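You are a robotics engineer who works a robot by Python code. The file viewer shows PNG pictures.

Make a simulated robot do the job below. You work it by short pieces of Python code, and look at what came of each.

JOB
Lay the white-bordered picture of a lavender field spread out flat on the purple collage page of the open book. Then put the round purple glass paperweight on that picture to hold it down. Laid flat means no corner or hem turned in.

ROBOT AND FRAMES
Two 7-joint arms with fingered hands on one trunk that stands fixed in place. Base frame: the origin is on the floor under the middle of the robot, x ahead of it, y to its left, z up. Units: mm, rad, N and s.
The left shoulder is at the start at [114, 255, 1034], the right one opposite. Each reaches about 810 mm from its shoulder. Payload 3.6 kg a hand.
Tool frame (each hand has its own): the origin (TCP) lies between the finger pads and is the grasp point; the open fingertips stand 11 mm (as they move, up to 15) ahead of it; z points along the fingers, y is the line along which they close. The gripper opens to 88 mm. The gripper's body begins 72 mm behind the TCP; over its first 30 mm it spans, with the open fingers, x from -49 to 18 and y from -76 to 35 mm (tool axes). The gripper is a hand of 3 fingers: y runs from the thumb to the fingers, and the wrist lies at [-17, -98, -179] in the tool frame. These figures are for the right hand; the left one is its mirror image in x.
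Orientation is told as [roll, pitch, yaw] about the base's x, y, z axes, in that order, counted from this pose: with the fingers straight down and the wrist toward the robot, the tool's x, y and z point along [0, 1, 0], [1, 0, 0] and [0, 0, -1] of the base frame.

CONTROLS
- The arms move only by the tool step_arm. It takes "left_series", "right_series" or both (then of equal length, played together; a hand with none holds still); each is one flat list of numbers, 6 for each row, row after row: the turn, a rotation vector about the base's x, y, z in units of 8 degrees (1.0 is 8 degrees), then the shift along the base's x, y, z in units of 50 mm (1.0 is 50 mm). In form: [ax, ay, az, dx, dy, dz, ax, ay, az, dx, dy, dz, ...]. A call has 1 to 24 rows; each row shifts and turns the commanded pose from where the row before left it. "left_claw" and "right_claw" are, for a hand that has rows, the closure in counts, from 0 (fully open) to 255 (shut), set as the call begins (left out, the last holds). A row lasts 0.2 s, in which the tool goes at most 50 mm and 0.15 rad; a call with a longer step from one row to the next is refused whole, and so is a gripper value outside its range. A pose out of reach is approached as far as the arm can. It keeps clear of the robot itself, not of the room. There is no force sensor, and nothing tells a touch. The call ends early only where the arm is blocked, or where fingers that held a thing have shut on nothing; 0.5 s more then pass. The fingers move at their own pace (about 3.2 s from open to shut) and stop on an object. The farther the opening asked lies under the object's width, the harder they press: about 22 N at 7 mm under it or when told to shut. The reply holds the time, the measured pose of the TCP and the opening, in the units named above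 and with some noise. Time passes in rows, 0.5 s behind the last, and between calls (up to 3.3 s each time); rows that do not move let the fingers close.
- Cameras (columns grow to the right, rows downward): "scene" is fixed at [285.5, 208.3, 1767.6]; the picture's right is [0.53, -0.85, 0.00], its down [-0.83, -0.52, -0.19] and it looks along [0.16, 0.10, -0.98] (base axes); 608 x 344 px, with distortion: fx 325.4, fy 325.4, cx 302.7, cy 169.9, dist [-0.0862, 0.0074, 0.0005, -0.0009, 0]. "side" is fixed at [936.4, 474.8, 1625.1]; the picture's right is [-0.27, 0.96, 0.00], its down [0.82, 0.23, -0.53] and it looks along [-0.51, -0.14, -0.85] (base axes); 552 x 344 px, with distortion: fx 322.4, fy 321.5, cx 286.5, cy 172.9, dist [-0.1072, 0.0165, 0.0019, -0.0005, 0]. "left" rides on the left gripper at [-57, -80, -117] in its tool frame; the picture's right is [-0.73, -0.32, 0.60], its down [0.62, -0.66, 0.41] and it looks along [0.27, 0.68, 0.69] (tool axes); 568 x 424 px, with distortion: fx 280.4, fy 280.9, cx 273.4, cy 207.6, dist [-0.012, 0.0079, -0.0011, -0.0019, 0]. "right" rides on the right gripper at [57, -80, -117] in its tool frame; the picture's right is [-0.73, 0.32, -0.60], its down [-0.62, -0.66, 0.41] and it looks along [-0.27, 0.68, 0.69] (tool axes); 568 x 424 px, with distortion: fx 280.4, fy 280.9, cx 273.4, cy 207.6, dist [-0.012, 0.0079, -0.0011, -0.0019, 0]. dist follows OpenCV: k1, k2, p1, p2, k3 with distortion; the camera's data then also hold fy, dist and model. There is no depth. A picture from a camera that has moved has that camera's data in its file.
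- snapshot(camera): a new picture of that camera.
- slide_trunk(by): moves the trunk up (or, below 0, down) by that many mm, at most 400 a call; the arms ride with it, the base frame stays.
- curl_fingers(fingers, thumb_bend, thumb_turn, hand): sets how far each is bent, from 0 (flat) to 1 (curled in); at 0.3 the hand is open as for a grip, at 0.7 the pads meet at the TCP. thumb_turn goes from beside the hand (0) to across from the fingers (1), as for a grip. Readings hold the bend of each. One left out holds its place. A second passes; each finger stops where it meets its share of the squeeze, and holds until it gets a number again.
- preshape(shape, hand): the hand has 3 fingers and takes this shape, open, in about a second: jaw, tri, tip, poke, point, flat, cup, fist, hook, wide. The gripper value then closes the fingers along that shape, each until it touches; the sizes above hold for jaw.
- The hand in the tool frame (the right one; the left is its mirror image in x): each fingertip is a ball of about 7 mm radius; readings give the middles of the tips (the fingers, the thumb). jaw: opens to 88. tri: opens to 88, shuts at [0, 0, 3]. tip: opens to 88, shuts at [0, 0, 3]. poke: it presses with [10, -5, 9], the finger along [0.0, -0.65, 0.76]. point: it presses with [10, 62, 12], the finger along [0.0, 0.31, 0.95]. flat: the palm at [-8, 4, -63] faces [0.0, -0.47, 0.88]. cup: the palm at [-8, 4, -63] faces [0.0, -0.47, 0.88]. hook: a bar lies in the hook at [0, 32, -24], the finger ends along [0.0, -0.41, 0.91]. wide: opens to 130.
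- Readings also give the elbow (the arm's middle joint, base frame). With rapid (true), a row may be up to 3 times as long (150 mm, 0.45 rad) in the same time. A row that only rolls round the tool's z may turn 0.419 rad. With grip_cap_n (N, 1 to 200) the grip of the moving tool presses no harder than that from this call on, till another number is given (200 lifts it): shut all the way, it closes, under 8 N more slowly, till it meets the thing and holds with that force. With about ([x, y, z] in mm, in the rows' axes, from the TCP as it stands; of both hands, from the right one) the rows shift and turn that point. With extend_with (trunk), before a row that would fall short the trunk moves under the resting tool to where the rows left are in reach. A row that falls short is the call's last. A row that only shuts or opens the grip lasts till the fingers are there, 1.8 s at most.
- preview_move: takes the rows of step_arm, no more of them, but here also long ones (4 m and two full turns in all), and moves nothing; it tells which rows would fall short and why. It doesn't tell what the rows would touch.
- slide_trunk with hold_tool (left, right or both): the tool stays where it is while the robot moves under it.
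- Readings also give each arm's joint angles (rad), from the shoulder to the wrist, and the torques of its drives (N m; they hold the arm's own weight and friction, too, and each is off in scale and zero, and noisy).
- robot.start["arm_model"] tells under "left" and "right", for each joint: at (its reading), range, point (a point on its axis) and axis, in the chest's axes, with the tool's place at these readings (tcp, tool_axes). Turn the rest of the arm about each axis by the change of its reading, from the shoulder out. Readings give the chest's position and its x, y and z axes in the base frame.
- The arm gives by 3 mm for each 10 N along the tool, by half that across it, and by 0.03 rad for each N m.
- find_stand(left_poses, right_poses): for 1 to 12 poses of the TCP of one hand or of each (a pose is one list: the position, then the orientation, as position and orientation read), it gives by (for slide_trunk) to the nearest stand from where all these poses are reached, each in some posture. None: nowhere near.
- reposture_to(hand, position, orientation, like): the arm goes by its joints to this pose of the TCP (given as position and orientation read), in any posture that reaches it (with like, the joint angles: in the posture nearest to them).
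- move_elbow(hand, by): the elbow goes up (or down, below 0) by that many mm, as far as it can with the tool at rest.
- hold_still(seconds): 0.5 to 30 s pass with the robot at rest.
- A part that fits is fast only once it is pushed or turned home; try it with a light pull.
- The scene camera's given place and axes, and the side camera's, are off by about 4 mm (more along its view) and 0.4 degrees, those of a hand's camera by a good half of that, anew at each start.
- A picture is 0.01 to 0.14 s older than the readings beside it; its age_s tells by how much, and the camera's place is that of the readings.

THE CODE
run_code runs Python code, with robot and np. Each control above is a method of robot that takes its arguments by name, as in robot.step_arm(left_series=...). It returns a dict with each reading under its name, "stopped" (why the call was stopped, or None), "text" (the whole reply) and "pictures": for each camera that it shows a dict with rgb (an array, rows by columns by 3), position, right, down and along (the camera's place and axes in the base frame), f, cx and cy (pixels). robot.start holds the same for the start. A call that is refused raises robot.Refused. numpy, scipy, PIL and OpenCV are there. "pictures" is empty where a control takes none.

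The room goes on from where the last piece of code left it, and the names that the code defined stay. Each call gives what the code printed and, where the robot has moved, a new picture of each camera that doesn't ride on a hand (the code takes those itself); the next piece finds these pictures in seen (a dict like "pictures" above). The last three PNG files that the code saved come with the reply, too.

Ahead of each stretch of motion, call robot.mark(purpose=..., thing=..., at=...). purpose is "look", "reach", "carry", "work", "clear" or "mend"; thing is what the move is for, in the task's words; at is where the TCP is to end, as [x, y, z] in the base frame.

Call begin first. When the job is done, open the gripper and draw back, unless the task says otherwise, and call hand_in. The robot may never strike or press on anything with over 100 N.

Request:
begin()

```text
The code runs in /workdir/runs/start0.
time_s: 0.0
left_position: [357.3, 446.6, 1004.9]
left_orientation: [-0.003, 0.001, 0.001]
left_gripper_width: 87.6
left_shape: jaw
left_bend: [0.3, 0.3, 0.97]
left_fingertips: [[-10.0, 52.1, 2.9], [10.0, 50.5, 3.0], [-0.2, -51.5, 1.1]]
left_joint angles: [0.136, 1.215, 1.07, 2.323, 1.567, -1.946, 0.464]
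left_joint torques: [3.14, 11.18, 3.4, -0.8, -0.18, 0.43, -0.05]
left_elbow: [115.7, 554.4, 950.1]
right_position: [412.8, 24.8, 1043.7]
right_orientation: [-0.003, 0.001, 0.0]
right_gripper_width: 87.8
right_shape: jaw
right_bend: [0.3, 0.3, 0.97]
right_fingertips: [[9.7, 50.5, 3.1], [-9.9, 50.4, 2.3], [-0.8, -50.6, 1.5]]
right_joint angles: [2.176, 0.096, -1.206, 1.979, -1.719, 1.986, -1.344]
right_joint torques: [11.54, 1.03, 4.83, -1.63, -0.46, 0.06, 0.14]
right_elbow: [403.2, -256.2, 1156.8]
trunk travel left (down, up): [-180.0, 577.0]
chest position: [99.5, 1.2, 1038.3]
chest axes: [[0.9685, 0.0, -0.2492], [-0.0004, 1.0, -0.0014], [0.2492, 0.0015, 0.9685]]
at 0 s; pictures: scene, side
```

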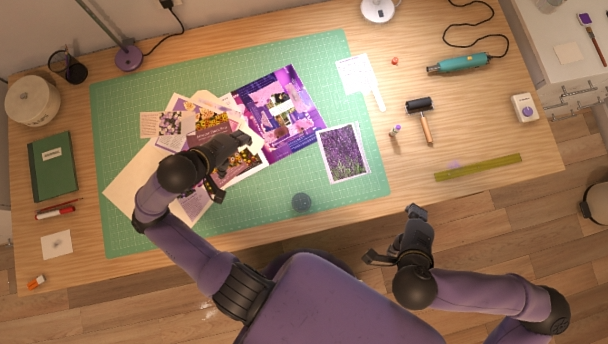

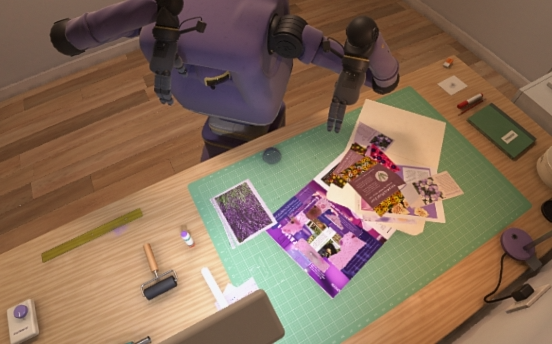

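```python
from PIL import Image
import cv2
S=robot.start
print(S.keys())
for k,p in S['pictures'].items():
    print(k,{a:(b if a!='rgb' else b.shape) for a,b in p.items()})
def up(img,box,s,name):
    x0,y0,x1,y1=box
    im=cv2.resize(img[y0:y1,x0:x1],None,fx=s,fy=s,interpolation=cv2.INTER_CUBIC)
    Image.fromarray(im).save(name)
up(S['pictures']['scene']['rgb'],(200,40,420,230),5,'a.png')
up(S['pictures']['side']['rgb'],(190,125,420,315),5,'b.png')
print(S['arm_model'])
```

```text
dict_keys(['stopped', 'text', 'time_s', 'left_position', 'left_orientation', 'left_gripper_width', 'left_shape', 'left_bend', 'left_fingertips', 'left_joint angles', 'left_joint torques', 'left_elbow', 'right_position', 'right_orientation', 'right_gripper_width', 'right_shape', 'right_bend', 'right_fingertips', 'right_joint angles', 'right_joint torques', 'right_elbow', 'trunk travel left (down, up)', 'chest position', 'chest axes', 'pictures', 'arm_model'])
scene {'position': array([ 285.5,  208.3, 1767.6]), 'right': array([ 0.5265, -0.8502,  0.    ]), 'down': array([-0.8346, -0.5168, -0.1909]), 'along': array([ 0.1623,  0.1005, -0.9816]), 'f': 325.4, 'cx': 302.7, 'cy': 169.9, 'fy': 325.4, 'dist': array([-0.0862,  0.0074,  0.0005, -0.0009,  0.    ]), 'model': 'radial', 'age_s': 0.129, 'rgb': (344, 608, 3)}
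right {'position': array([ 332. ,   83.6, 1160.7]), 'right': array([ 0.32 , -0.734,  0.599]), 'down': array([-0.6648, -0.6245, -0.41  ]), 'along': array([ 0.675 , -0.267 , -0.6878]), 'f': 280.4, 'cx': 273.4, 'cy': 207.6, 'fy': 280.9, 'dist': array([-0.012 ,  0.0079, -0.0011, -0.0019,  0.    ]), 'model': 'radial', 'age_s': 0.112, 'rgb': (424, 568, 3)}
left {'position': array([ 278. ,  388.8, 1120.3]), 'right': array([-0.3188, -0.7362, -0.597 ]), 'down': array([-0.6655,  0.6223, -0.4121]), 'along': array([ 0.6749,  0.2659, -0.6884]), 'f': 280.4, 'cx': 273.4, 'cy': 207.6, 'fy': 280.9, 'dist': array([-0.012 ,  0.0079, -0.0011, -0.0019,  0.    ]), 'model': 'radial', 'age_s': 0.131, 'rgb': (424, 568, 3)}
side {'position': array([ 936.4,  474.8, 1625.1]), 'right': array([-0.2669,  0.9637,  0.    ]), 'down': array([ 0.8183,  0.2266, -0.5282]), 'along': array([-0.5091, -0.141 , -0.8491]), 'f': 322.4, 'cx': 286.5, 'cy': 172.9, 'fy': 321.5, 'dist': array([-0.1072,  0.0165,  0.0019, -0.0005,  0.    ]), 'model': 'radial', 'age_s': 0.122, 'rgb': (344, 552, 3)}
{'left': {'at': [0.13648, 1.21492, 1.07058, 2.32321, 1.56818, -1.94604, 0.46513], 'range': [[-1.15192, 2.96706], [-0.40143, 2.56563], [-2.56563, 2.56563], [0.03491, 2.51327], [-2.86234, 2.86234], [-2.00713, 2.00713], [-3.00197, 3.00197]], 'point': [[16.1, 185.1, 0.5], [16.1, 253.2, 0.6], [20.6, 340.9, -31.6], [41.7, 554.6, -80.9], [71.1, 542.1, 10.3], [116.1, 460.2, 182.4], [159.2, 460.2, 148.2]], 'axis': [[0.0003, -1.0, -0.0014], [0.9902, 0.0002, 0.1396], [-0.0483, -0.9378, 0.3438], [0.9317, -0.1664, -0.3229], [-0.2298, 0.4185, -0.8787], [-0.2789, -0.8933, -0.3525], [-0.7833, -0.0008, 0.6216]], 'slides': [False, False, False, False, False, False, False], 'tcp': [255.8, 443.6, 33.7], 'tool_axes': [[0.0001, 1.0, 0.0013], [0.9679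, -0.0004, 0.2515], [0.2515, 0.0013, -0.9679]]}, 'right': {'at': [2.1773, 0.09547, -1.20585, 1.97868, -1.71967, 1.98584, -1.34321], 'range': [[-1.15192, 2.96706], [-0.40143, 2.56563], [-2.56563, 2.56563], [0.03491, 2.51327], [-2.86234, 2.86234], [-2.00713, 2.00713], [-3.00197, 3.00197]], 'point': [[16.3, -188.0, 0.0], [16.3, -256.1, -0.1], [92.7, -265.0, 53.3], [267.0, -258.9, 187.8], [246.4, -168.5, 215.4], [159.3, 6.0, 233.1], [202.4, 6.1, 198.9]], 'axis': [[0.0003, -1.0, -0.0014], [0.5728, 0.0013, -0.8197], [0.816, -0.0958, 0.5701], [-0.5629, -0.3565, 0.7457], [-0.4446, 0.8912, 0.0904], [-0.6056, -0.2246, -0.7634], [0.7833, 0.0013, -0.6217]], 'slides': [False, False, False, False, False, False, False], 'tcp': [299.0, 23.0, 84.6], 'tool_axes': [[-0.0004, 1.0, 0.0016], [0.9679, 0.0, 0.2514], [0.2514, 0.0016, -0.9679]]}}
at 0 s; pictures: a.png, b.png
```

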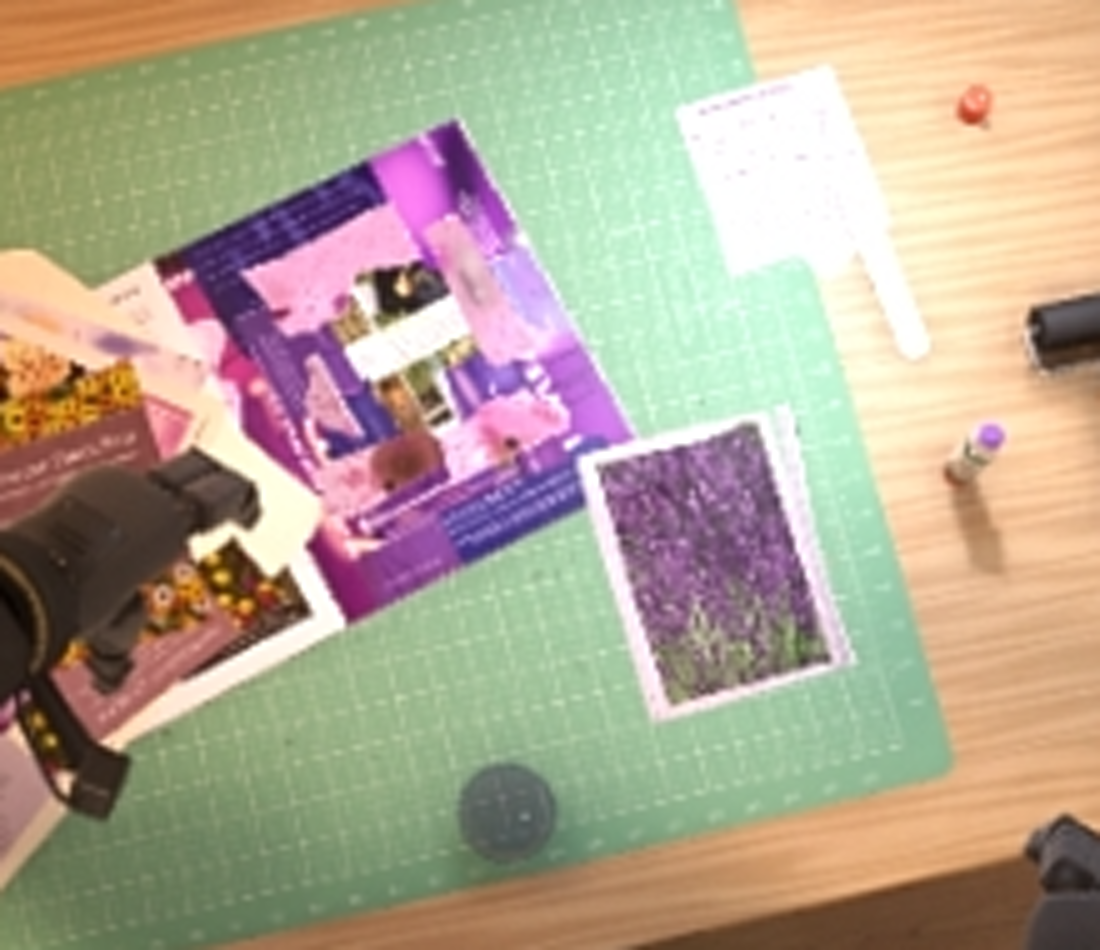

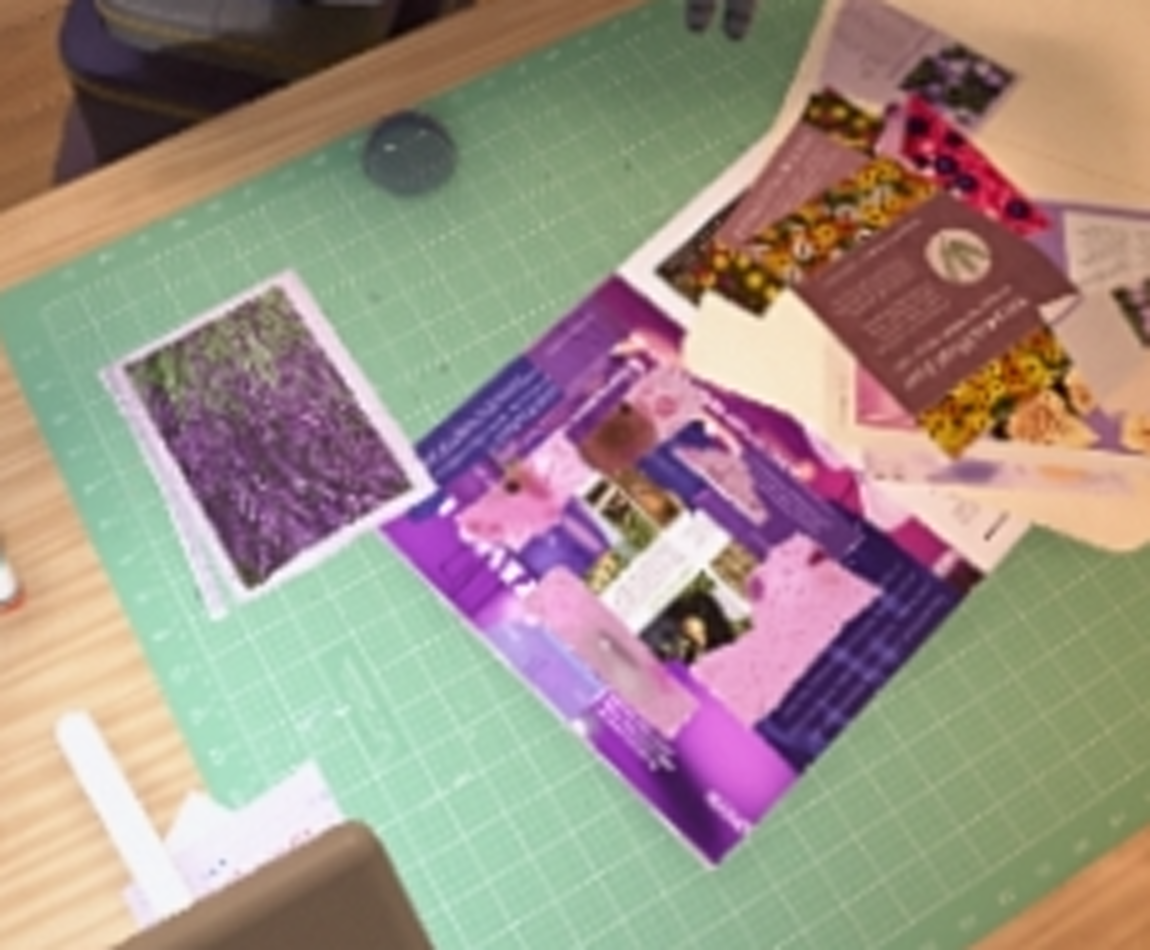

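```python
up(S['pictures']['right']['rgb'],(0,0,568,424),2,'a.png')
up(S['pictures']['left']['rgb'],(0,0,568,424),2,'b.png')
def ray(c,u,v):
    K=np.array([[c['f'],0,c['cx']],[0,c['fy'],c['cy']],[0,0,1.]])
    p=cv2.undistortPointsIter(np.array([[[u,v]]],float),K,np.array(c['dist'],float),None,None,(3,50,1e-9))[0,0]
    d=c['right']*p[0]+c['down']*p[1]+c['along']
    return np.array(c['position'],float),d/np.linalg.norm(d)
def onz(c,u,v,z):
    o,d=ray(c,u,v); return o+d*(z-o[2])/d[2]
def tri(*obs):
    A=np.zeros((3,3));b=np.zeros(3);rs=[]
    for c,u,v in obs:
        o,d=ray(c,u,v);M=np.eye(3)-np.outer(d,d);A+=M;b+=M@o;rs.append((o,M))
    p=np.linalg.solve(A,b)
    return p,[round(float(np.linalg.norm(M@(p-o))),1) for o,M in rs]
def proj(c,P):
    P=np.atleast_2d(np.array(P,float))-c['position']
    Q=np.stack([P@c['right'],P@c['down'],P@c['along']],1)
    K=np.array([[c['f'],0,c['cx']],[0,c['fy'],c['cy']],[0,0,1.]])
    return cv2.projectPoints(Q,np.zeros(3),np.zeros(3),K,np.array(c['dist'],float))[0][:,0]
sc=S['pictures']['scene'];sd=S['pictures']['side']
def A(x,y): return (sc,200+(x+.5)/5-.5,40+(y+.5)/5-.5)
def B(x,y): return (sd,190+(x+.5)/5-.5,125+(y+.5)/5-.5)
np.set_printoptions(precision=1,suppress=True)
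for n,a,b in [('pic FL',(578,455),(438,490)),('pic NL',(655,722),(290,268)),('pic NR',(845,668),(108,366)),('pic FR',(772,410),(240,603)),('under FR',(790,405),(214,620)),
 ('page FR',(458,120),(716,867)),('page FL',(155,260),(984,580)),('page NL',(347,625),(617,272)),('page NR',(636,437),(380,528)),('pw',(507,812),(409,153)),('mat NR',(952,775),(-8,290)),('folder',(918,358),(70,712))]:
    print(n,*tri(A(*a),B(*b)))
```

```text
pic FL [585.4 347.9 751.7] [1.6, 1.6]
pic NL [461.9 214.2 746.3] [0.7, 0.7]
pic NR [557.2 127.7 742.8] [0.4, 0.4]
pic FR [680.7 257.1 746.6] [3.1, 3.1]
under FR [692.4 247.1 742.7] [1.2, 1.2]
page FR [750.9 546.5 745.3] [3.0, 3.0]
page FL [555.1 664.9 746.4] [2.2, 2.2]
page NL [411.3 414.9 749. ] [1.5, 1.5]
page NR [616.5 322.1 750.1] [1.5, 1.5]
pw [363.1 263.6 756.8] [0.9, 0.9]
mat NR [530.6  37.4 750.9] [1.5, 1.5]
folder [765.2 190.1 747.4] [1.0, 1.0]
at 0 s; pictures: a.png, b.png
```

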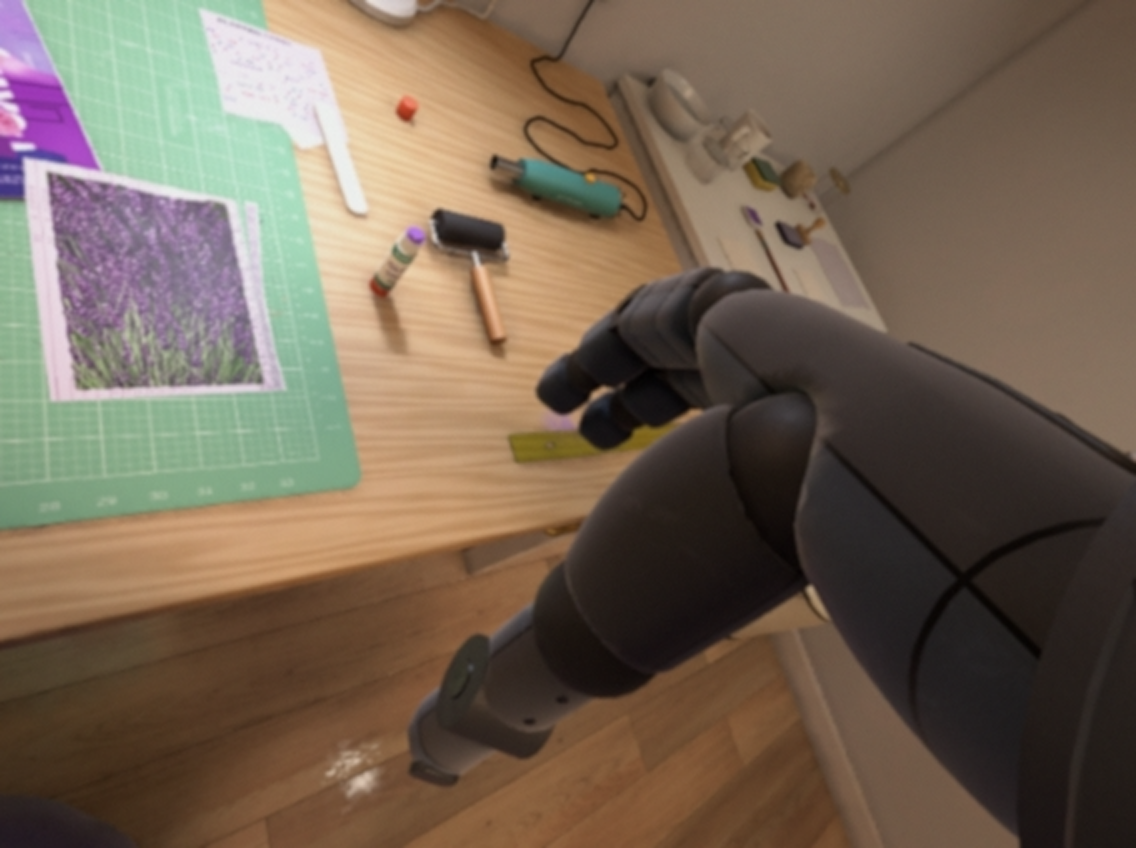

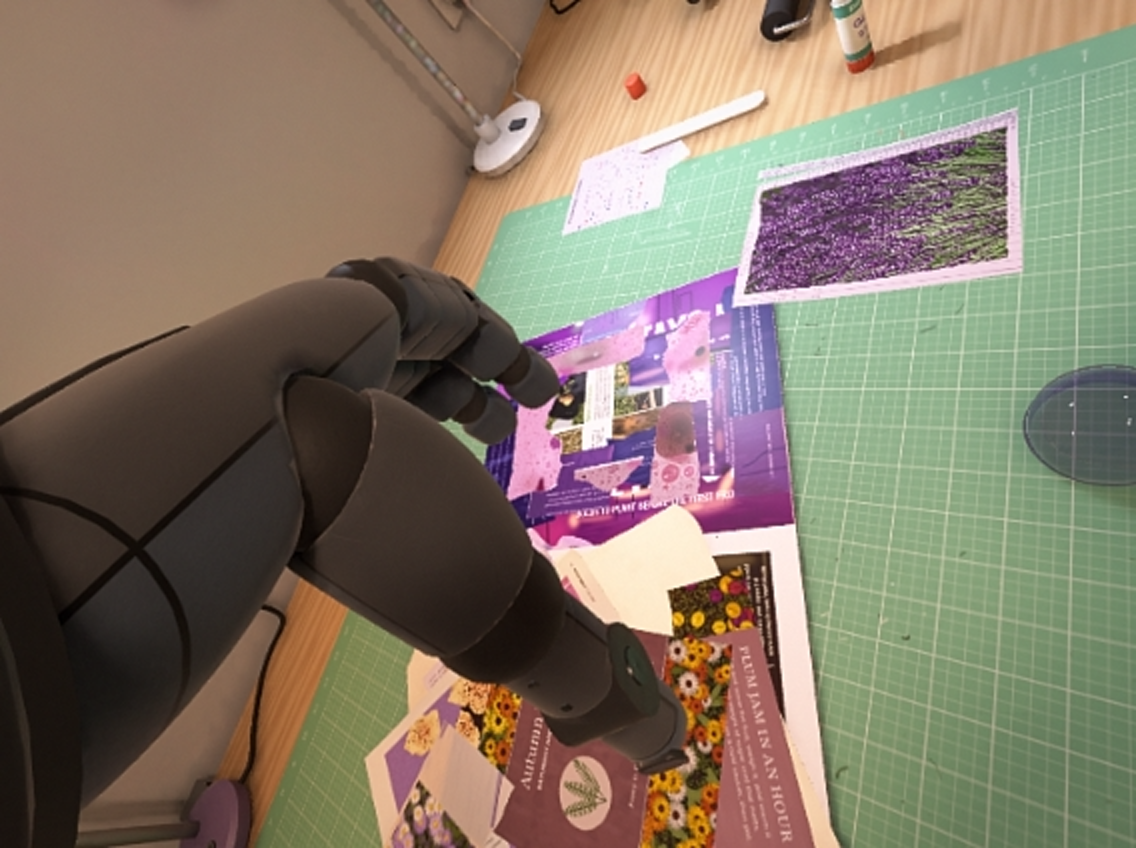

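```python
def snap(cam,n=1):
    ims=[]
    for i in range(n):
        r=robot.snapshot(camera=cam); c=r['pictures'][cam]; ims.append(c['rgb'].astype(float))
    c=dict(c); c['rgb']=np.clip(np.mean(ims,0)+.5,0,255).astype(np.uint8)
    return c
L0=snap('left',6);R0=snap('right',6);SC0=snap('scene',6);SD0=snap('side',6)
up(L0['rgb'],(350,40,530,170),7,'a.png')
up(R0['rgb'],(0,60,170,220),7,'b.png')
up(L0['rgb'],(490,165,568,260),9,'c.png')
print(robot.snapshot(camera='left')['text'])
```

```text
taken
at 0 s; pictures: a.png, b.png, c.png
```

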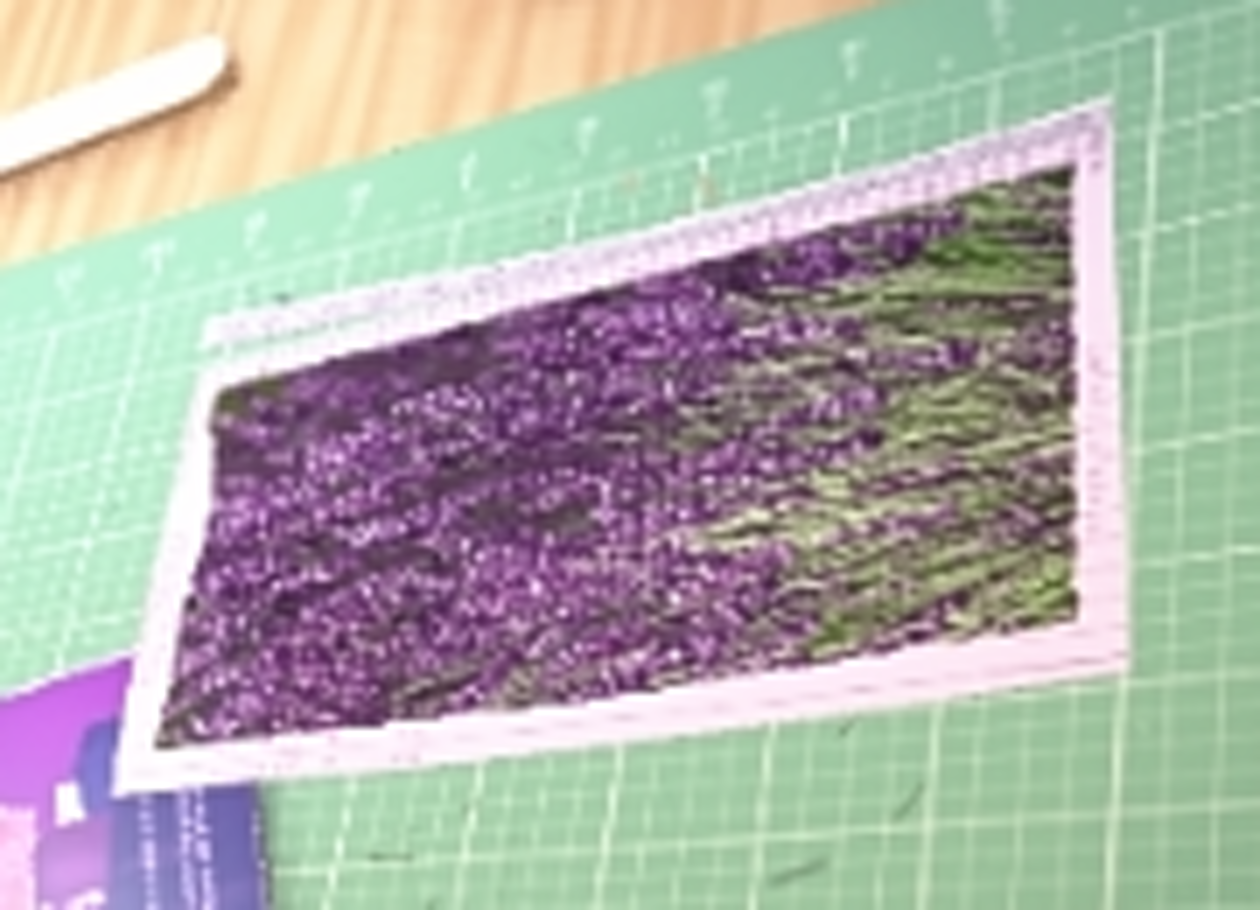

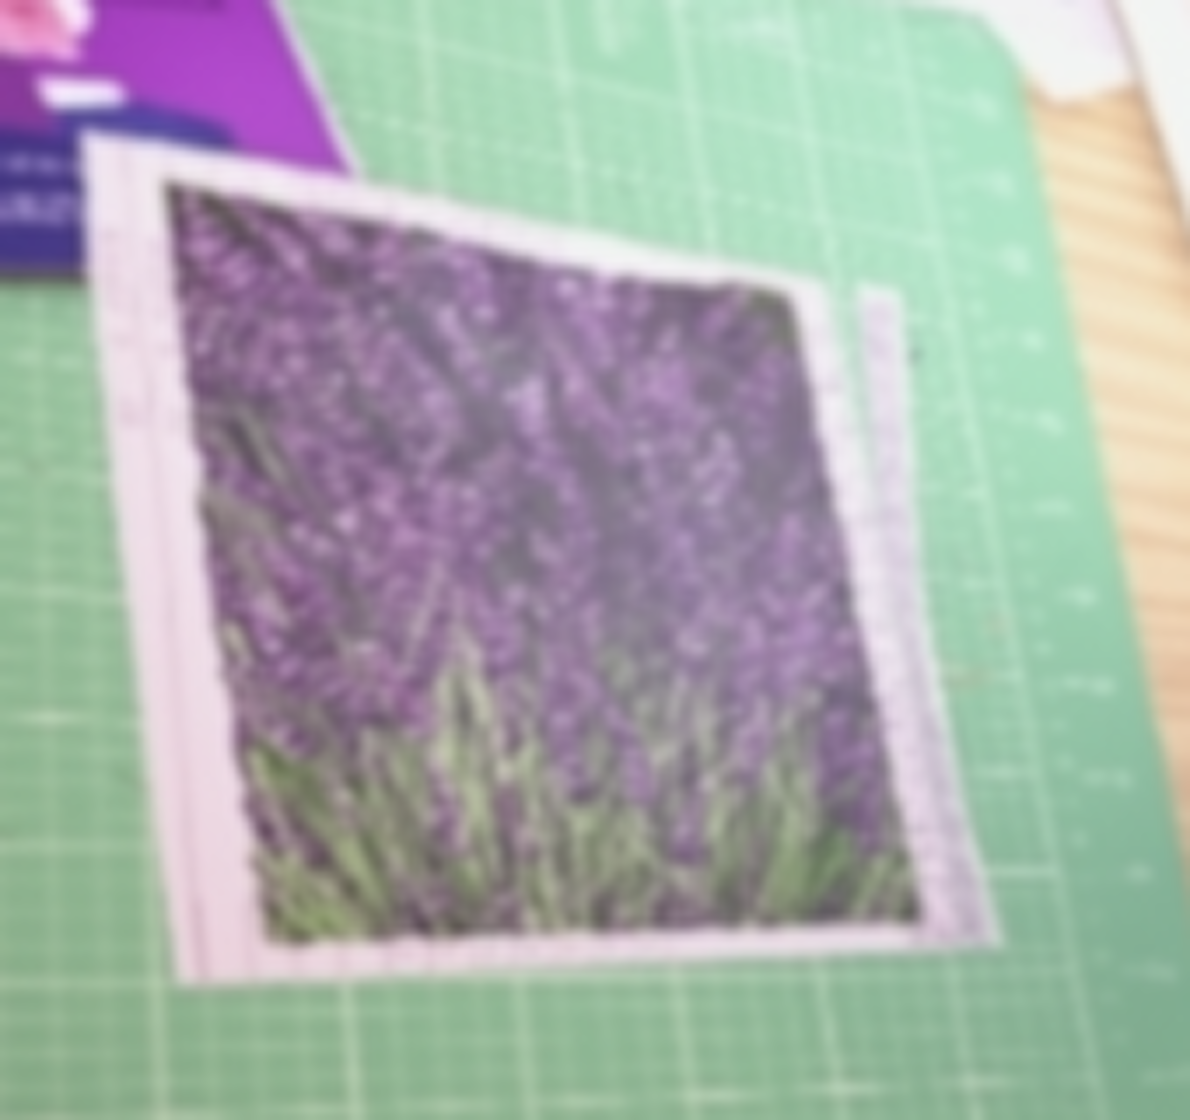

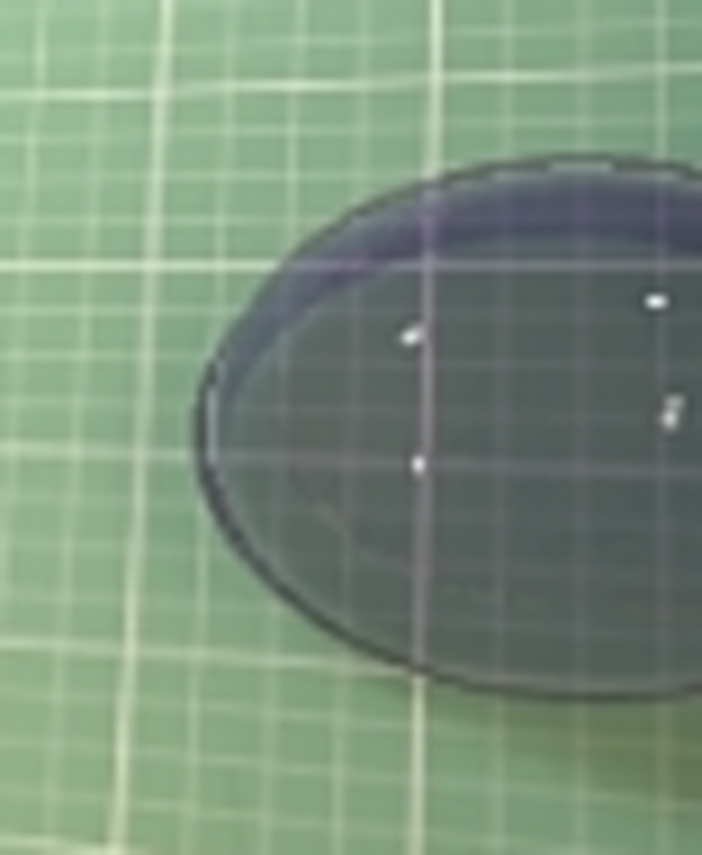

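```python
def Z(c,box,s): 
    return lambda x,y:(c,box[0]+(x+.5)/s-.5,box[1]+(y+.5)/s-.5)
Lz=Z(L0,(350,40),7);Rz=Z(R0,(0,60),7)
pts={
'out FL':[Lz(111,797),Rz(80,130),A(578,455),B(438,490)],
'in FL':[Lz(156,749),Rz(163,181),A(594,464),B(416,488)],
'out NL':[Lz(1130,671),Rz(178,986),A(655,722),B(290,268)],
'in NL':[Lz(1078,615),Rz(268,944),A(670,706),B(279,286)],
'out NR':[Lz(1111,97),Rz(1003,946),A(856,662),B(99,372)],
'in NR':[Lz(1074,163),Rz(923,921),A(831,660),B(122,364)],
'in FR':[Lz(217,389),Rz(793,291),A(757,420),B(247,591)],
'strip':[Lz(207,319),Rz(899,287),A(790,405),B(214,620)],
}
for n,o in pts.items():
    print(n,'hand',*tri(*o[:2]),'all',*tri(*o))
def ortho(c,z,x0,x1,y0,y1,s):
    # image: up = +x, left=+y
    xs=np.arange(x1,x0,-1/s);ys=np.arange(y1,y0,-1/s)
    X,Y=np.meshgrid(xs,ys,indexing='ij')
    P=np.stack([X.ravel(),Y.ravel(),np.full(X.size,z)],1)-c['position']
    zz=P@c['along'];x=P@c['right']/zz;y=P@c['down']/zz
    k1,k2,p1,p2,_=c['dist'];r2=x*x+y*y;f=1+k1*r2+k2*r2*r2
    u=(x*f+2*p1*x*y+p2*(r2+2*x*x))*c['f']+c['cx'];v=(y*f+p1*(r2+2*y*y)+2*p2*x*y)*c['fy']+c['cy']
    u[zz<=0]=-10
    return cv2.remap(c['rgb'],u.reshape(X.shape).astype(np.float32),v.reshape(X.shape).astype(np.float32),cv2.INTER_CUBIC)
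os_=[ortho(c,745,300,800,80,700,1.3) for c in (L0,R0,SC0,SD0)]
Image.fromarray(np.vstack([np.hstack(os_[:2]),np.hstack(os_[2:])])).save('a.png')
```

```text
out FL hand [586.  346.3 765.8] [0.4, 0.4] all [587.1 347.5 761.7] [2.2, 1.9, 4.5, 3.5]
in FL hand [588.1 332.3 766. ] [0.2, 0.2] all [588.8 334.4 761.5] [3.4, 2.1, 5.3, 4.1]
out NL hand [467.5 215.8 759.7] [0.0, 0.0] all [465.8 215.7 757.4] [2.5, 2.3, 5.9, 2.7]
in NL hand [481.  212.6 761. ] [0.0, 0.0] all [479.8 212.8 757.7] [2.9, 2.4, 6.2, 3.4]
out NR hand [567.5 127.2 758.9] [0.4, 0.4] all [566.2 126.9 756.7] [2.1, 2.6, 5.9, 3.2]
in NR hand [559.8 141.8 760.3] [0.6, 0.6] all [558.3 140.9 758.8] [1.6, 2.8, 5.7, 2.0]
in FR hand [671.  261.3 760.6] [0.8, 0.8] all [672.2 261.3 756.6] [1.7, 2.8, 5.5, 3.4]
strip hand [691.9 249.5 761.7] [1.0, 1.0] all [693.1 249.1 757.5] [1.6, 3.4, 6.7, 3.9]
at 0 s; pictures: a.png
```

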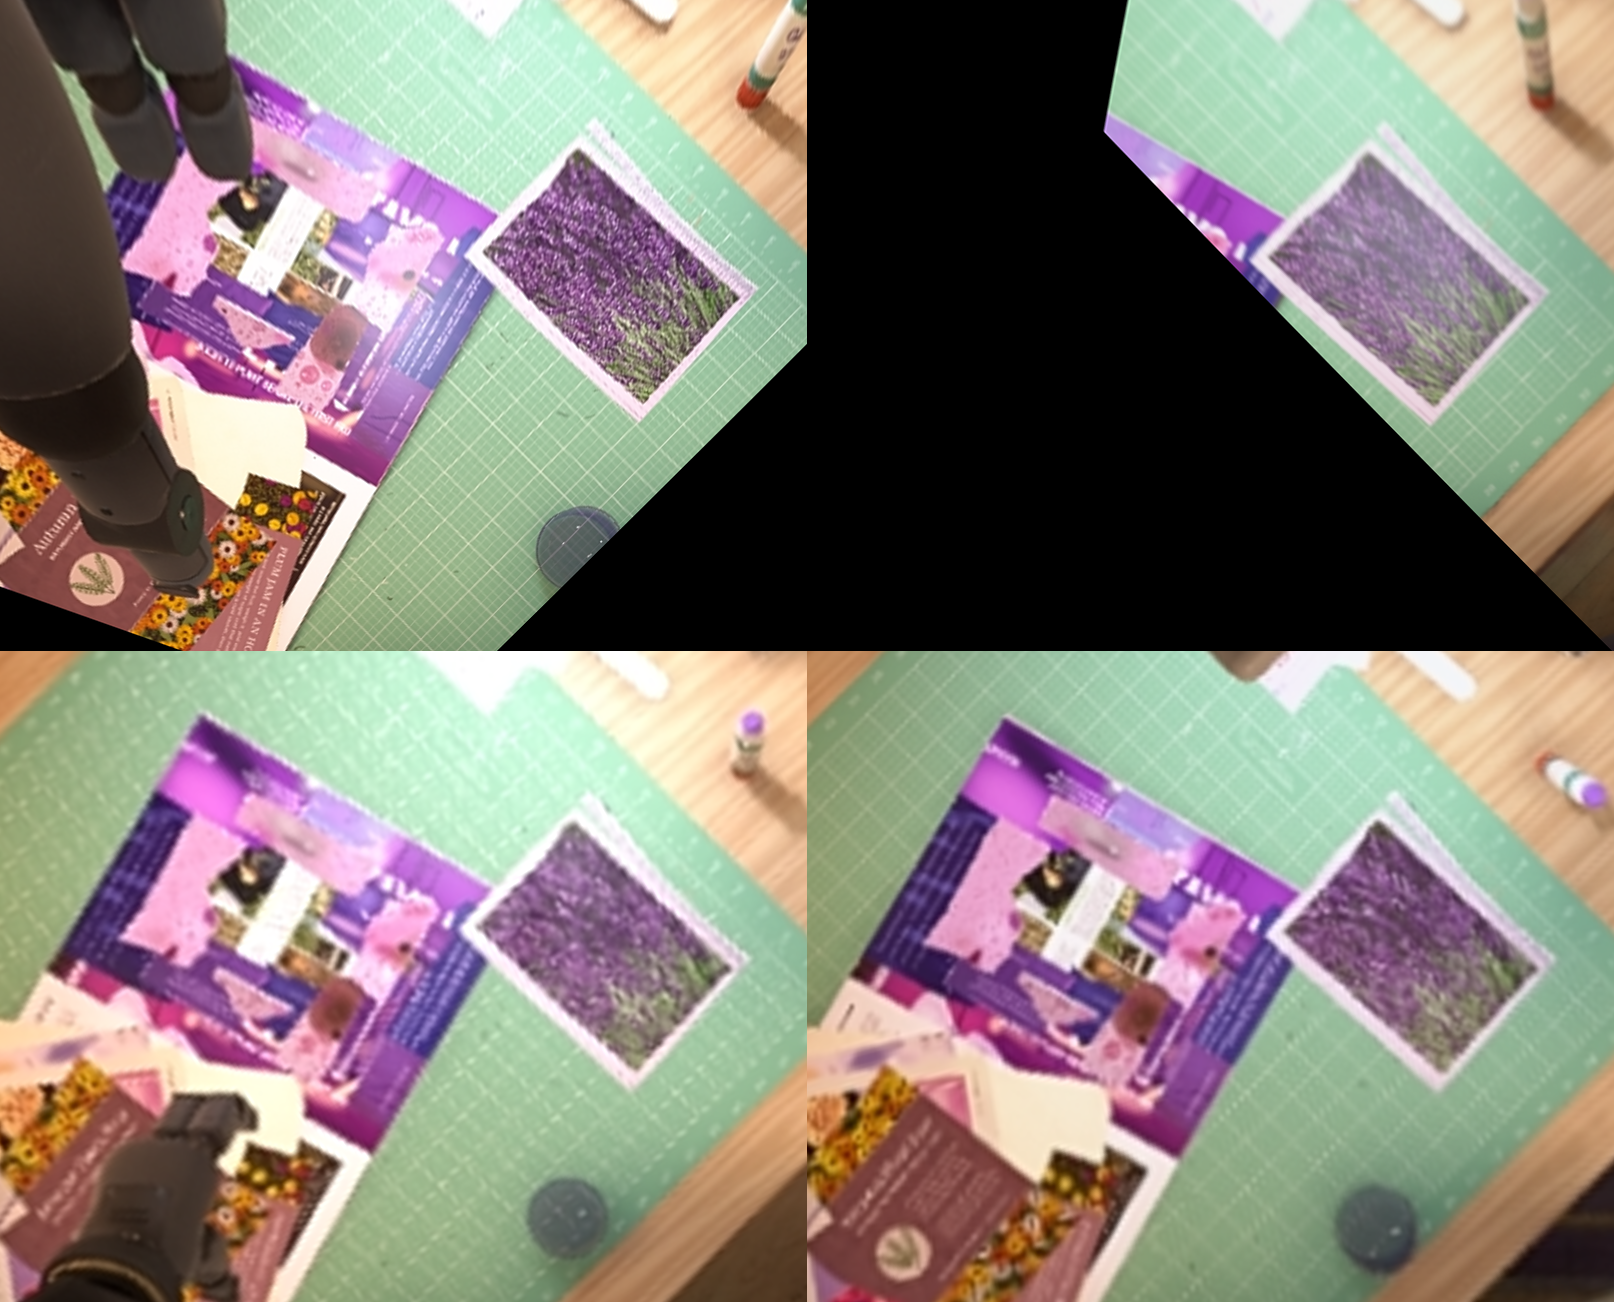

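```python
from scipy.optimize import least_squares
from scipy.spatial.transform import Rotation as Rot
def gridfit(c,z,x0,x1,y0,y1,s=2):
    o=ortho(c,z,x0,x1,y0,y1,s).astype(float)
    m=((o[...,1]>o[...,0]+10)&(o[...,1]>o[...,2]+5)&(o[...,1]>90)).astype(np.uint8)
    m=cv2.morphologyEx(m,cv2.MORPH_CLOSE,np.ones((7,7)));m=cv2.erode(m,np.ones((21,21)))
    g=o[...,0];g=(g-cv2.GaussianBlur(g,(0,0),3*s))*m
    xs=np.arange(x1,x0,-1/s);ys=np.arange(y1,y0,-1/s)
    X,Y=np.meshgrid(xs,ys,indexing='ij');k=m>0;X=X[k];Y=Y[k];g=g[k]
    out=[]
    for a0 in (46,-44):
        best=(0,)
        for a in np.arange(a0-3,a0+3,.1):
            t=X*np.cos(np.radians(a))+Y*np.sin(np.radians(a))
            b=np.round(t*4).astype(int);b0=b.min();h=np.bincount(b-b0,g);tt=(np.arange(len(h))+b0)/4
            for p in np.arange(23,29,.02):
                v=sum(abs((h*np.exp(2j*np.pi*n*tt/p)).sum()) for n in (1,2,3))
                if v>best[0]:best=(v,a,p)
        out.append(np.round(best[1:],2).tolist())
    return out
for n,c in zip('L R SC SD'.split(),(L0,R0,SC0,SD0)):
    print(n,gridfit(c,755,300,850,50,600))
os_=[ortho(c,755,300,800,80,700,1.3) for c in (L0,R0,SC0,SD0)]
Image.fromarray(ortho(SD0,750,-200,1100,-100,1250,.9)).save('a.png')
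up(SD0['rgb'],(130,60,360,150),6,'b.png')
up(SC0['rgb'],(200,110,460,240),5,'c.png')
```

```text
L [[45.0, 25.26], [-45.1, 25.22]]
R [[45.2, 25.38], [-44.9, 25.2]]
SC [[44.8, 25.28], [-45.3, 25.32]]
SD [[44.9, 25.46], [-45.2, 25.42]]
at 0 s; pictures: a.png, b.png, c.png
```

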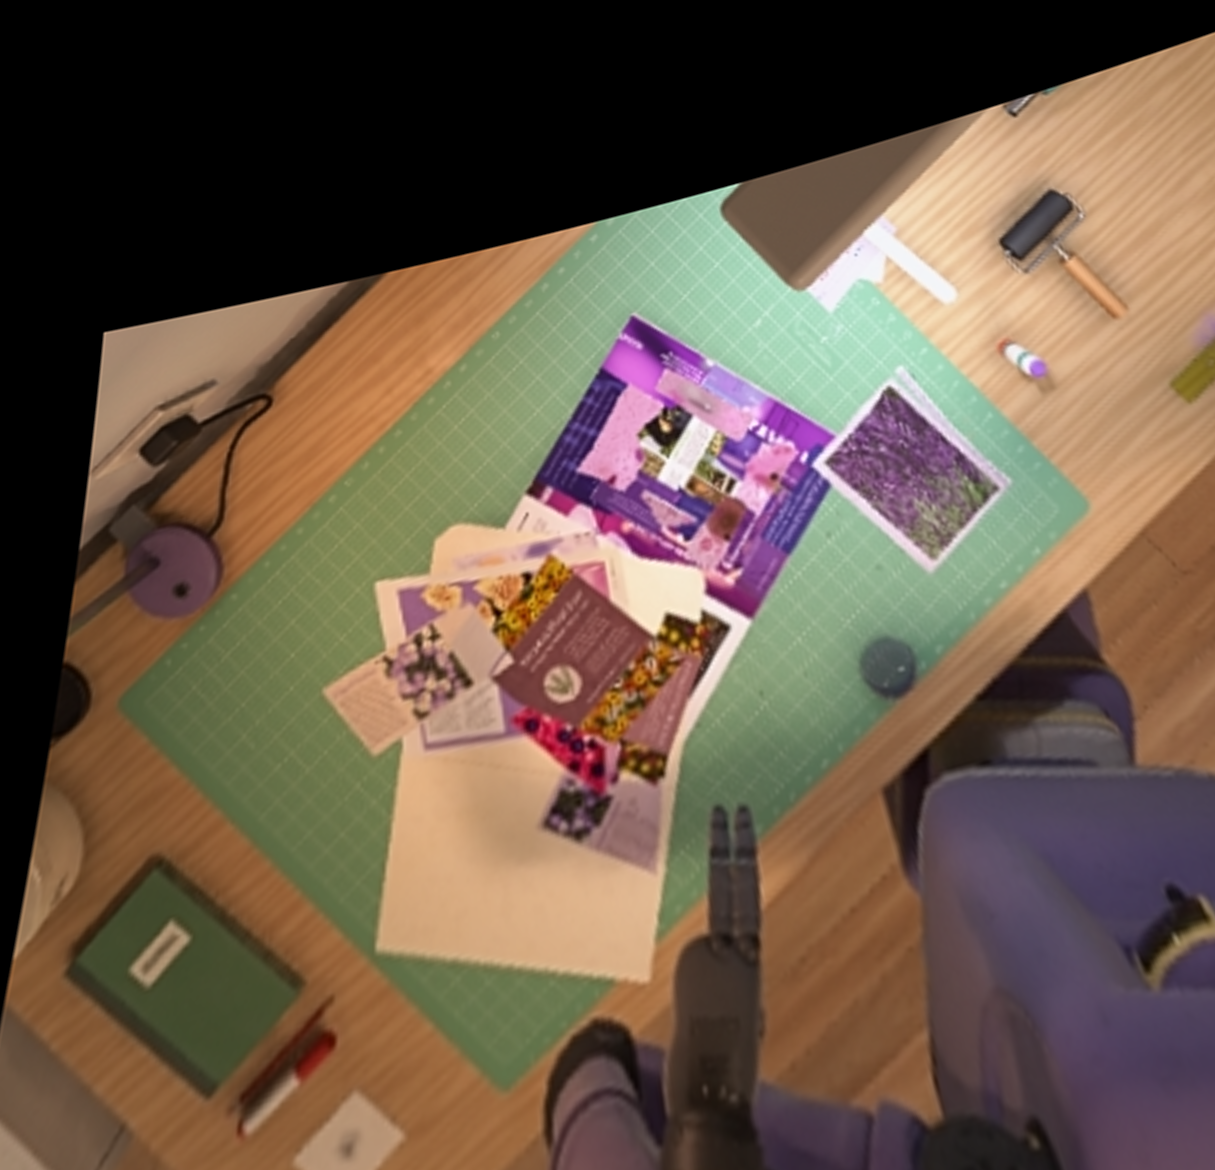

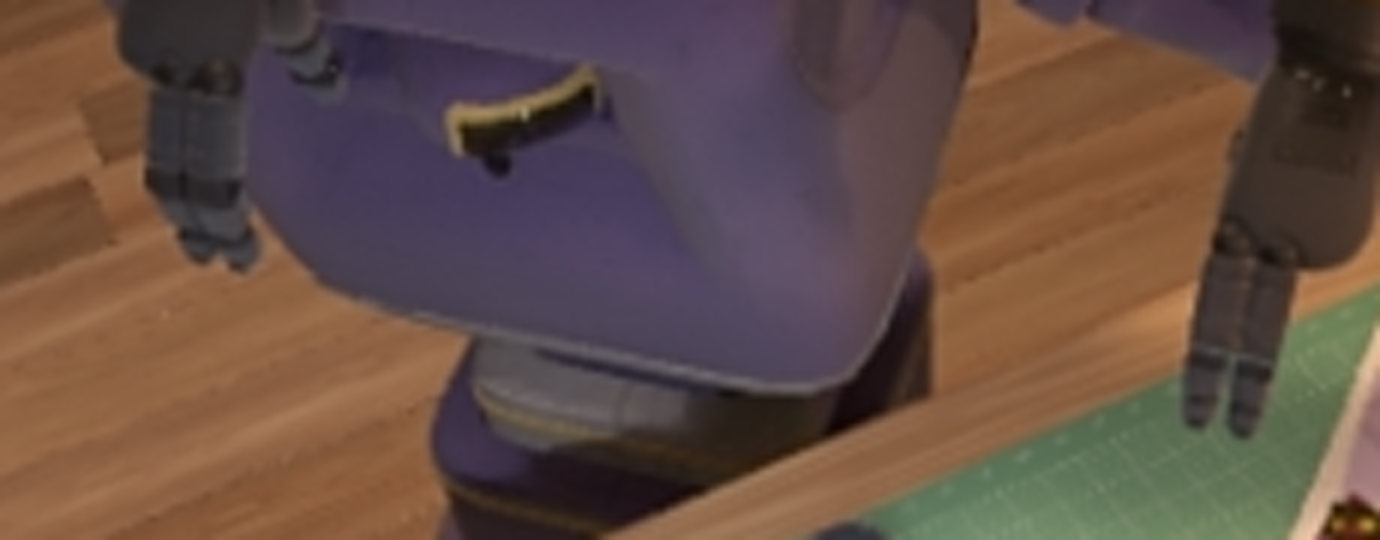

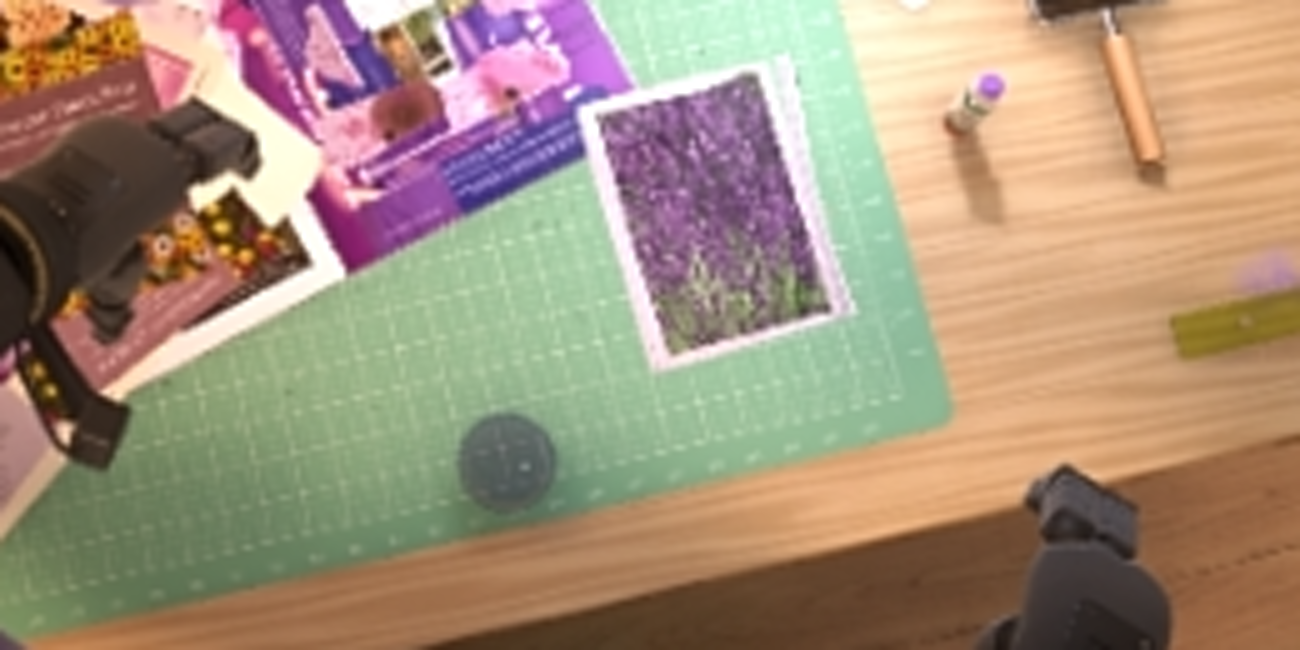

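```python
from scipy.optimize import minimize
ZM=753.
def adj(c,p):
    c=dict(c);R=Rot.from_rotvec(np.array(p[3:6])/1000).as_matrix()
    M=np.stack([c['right'],c['down'],c['along']],1);U,_,Vt=np.linalg.svd(M);M=R@U@Vt
    c['position']=np.array(c['position'])+p[:3];c['right'],c['down'],c['along']=M.T
    return c
def matpix(c,maxd=1500):
    o=c['rgb'].astype(float)
    m=((o[...,1]>o[...,0]+10)&(o[...,1]>o[...,2]+5)&(o[...,1]>70)).astype(np.uint8)
    m=cv2.morphologyEx(m,cv2.MORPH_CLOSE,np.ones((3,3)));m=cv2.morphologyEx(m,cv2.MORPH_OPEN,np.ones((9,9)));m=cv2.erode(m,np.ones((7,7)))
    g=np.log(o[...,0]+o[...,1]+20);g=g-cv2.GaussianBlur(g,(0,0),1.8)
    v,u=np.nonzero(m)
    K=np.array([[c['f'],0,c['cx']],[0,c['fy'],c['cy']],[0,0,1.]])
    n=cv2.undistortPointsIter(np.stack([u,v],1).astype(float)[:,None],K,np.array(c['dist'],float),None,None,(3,50,1e-9))[:,0]
    n=np.c_[n,np.ones(len(n))];g=g[v,u]
    P=toplane(c,n);k=np.linalg.norm(P-c['position'],axis=1)<maxd
    return n[k],np.clip(g[k],-.08,.08)
def toplane(c,n,z=None):
    z=ZM if z is None else z
    d=n@np.stack([c['right'],c['down'],c['along']]);return c['position']+d*((z-c['position'][2])/d[:,2])[:,None]
e1=np.array([1,1,0])/2**.5;e2=np.array([-1,1,0])/2**.5
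def phase(c,n,g):
    P=toplane(c,n);o=[]
    for e in (e1,e2):
        t=P@e;ph=np.arange(0,25.4,.2)
        sc_=[(g*np.exp(-(((t-q+12.7)%25.4-12.7)/1.3)**2/2)).sum() for q in ph];o.append(ph[np.argmax(sc_)])
    return np.array(o)
cams={'L':L0,'R':R0,'SC':SC0,'SD':SD0};MP={}
for k,c in cams.items():
    MP[k]=matpix(c,650 if k in 'LR' else 1200);print(k,len(MP[k][1]),phase(c,*MP[k]))
```

```text
L 54591 [ 1.8 23.2]
R 17157 [5.2 2.6]
SC 11356 [21.2  6. ]
SD 13497 [2.4 4.8]
at 0 s; pictures: none, as the robot has not moved
```

```python
PH=np.array([2.7,1.2])
def score(c,n,g,w):
    P=toplane(c,n);s=0
    for e,q in zip((e1,e2),PH):
        t=P@e-q
        s+=(g*np.exp(-(((t+12.7)%25.4-12.7)/w)**2/2)).sum()
    return s
def fitcam(c,n,g,ph=None):
    ph=phase(c,n,g) if ph is None else ph
    d=(PH-ph+12.7)%25.4-12.7
    # parametrise rotation about the centroid of the seen mat
    ctr=toplane(c,n).mean(0)
    def full(q):
        R=Rot.from_rotvec(q[3:6]*4/1000).as_matrix()
        return np.r_[R@(c['position']-ctr)+ctr-c['position']+q[:3],q[3:6]*4]
    q=np.r_[d[0]*e1+d[1]*e2,0,0,0]
    for w in (2.,1.0):
        s0=abs(score(adj(c,full(q)),n,g,w))
        r=minimize(lambda q:-100*score(adj(c,full(q)),n,g,w)/s0,q,method='BFGS',options={'eps':1e-3,'gtol':1e-2});q=r.x
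    return full(q)
CF={};DP={}
for k,c in cams.items():
    DP[k]=fitcam(c,*MP[k]);CF[k]=adj(c,DP[k]);print(k,DP[k])
def fix(o):
    m={id(L0):'L',id(R0):'R',id(sc):'SC',id(sd):'SD',id(SC0):'SC',id(SD0):'SD'}
    return [(CF[m[id(c)]],u,v) for c,u,v in o]
for n,o in pts.items():
    print(n,'hand',*tri(*fix(o[:2])),'all',*tri(*fix(o)))
os_=[ortho(CF[k],758,520,680,250,410,4) for k in CF]
Image.fromarray(np.vstack([np.hstack(os_[:2]),np.hstack(os_[2:])])).save('a.png')
```

```text
L [-1.9  3.8 -0.3 -2.1 -0.4 -0.1]
R [ 1.2 -1.6  1.2 -1.7  5.  -2.1]
SC [ 7.7  0.7  1.1 -0.2 -1.1  4.1]
SD [-0.3 -0.6 -3.2 -1.4 -2.2  2. ]
out FL hand [590.6 348.4 758.1] [0.1, 0.1] all [591.3 348.1 758. ] [0.6, 0.6, 1.6, 0.5]
in FL hand [592.7 334.1 758.3] [0.0, 0.0] all [593.  334.9 757.8] [0.9, 0.5, 0.6, 0.7]
out NL hand [469.3 215.5 753. ] [0.0, 0.0] all [469.6 215.3 752.9] [0.2, 0.4, 0.7, 0.1]
in NL hand [483.1 212.2 754.3] [0.1, 0.1] all [483.7 212.3 753.2] [0.6, 0.3, 0.4, 0.7]
out NR hand [570.9 125.2 752.3] [0.0, 0.0] all [570.7 125.8 752.6] [0.4, 0.6, 0.6, 1.3]
in NR hand [563.2 140.  753.7] [0.3, 0.3] all [562.8 140.  754.6] [0.7, 0.1, 0.6, 0.7]
in FR hand [676.9 261.5 753. ] [0.2, 0.2] all [677.  261.4 753.1] [0.3, 0.2, 0.5, 0.2]
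strip hand [698.3 249.5 754.1] [0.4, 0.4] all [698.1 249.1 754. ] [0.4, 0.7, 1.4, 0.6]
at 0 s; pictures: a.png
```

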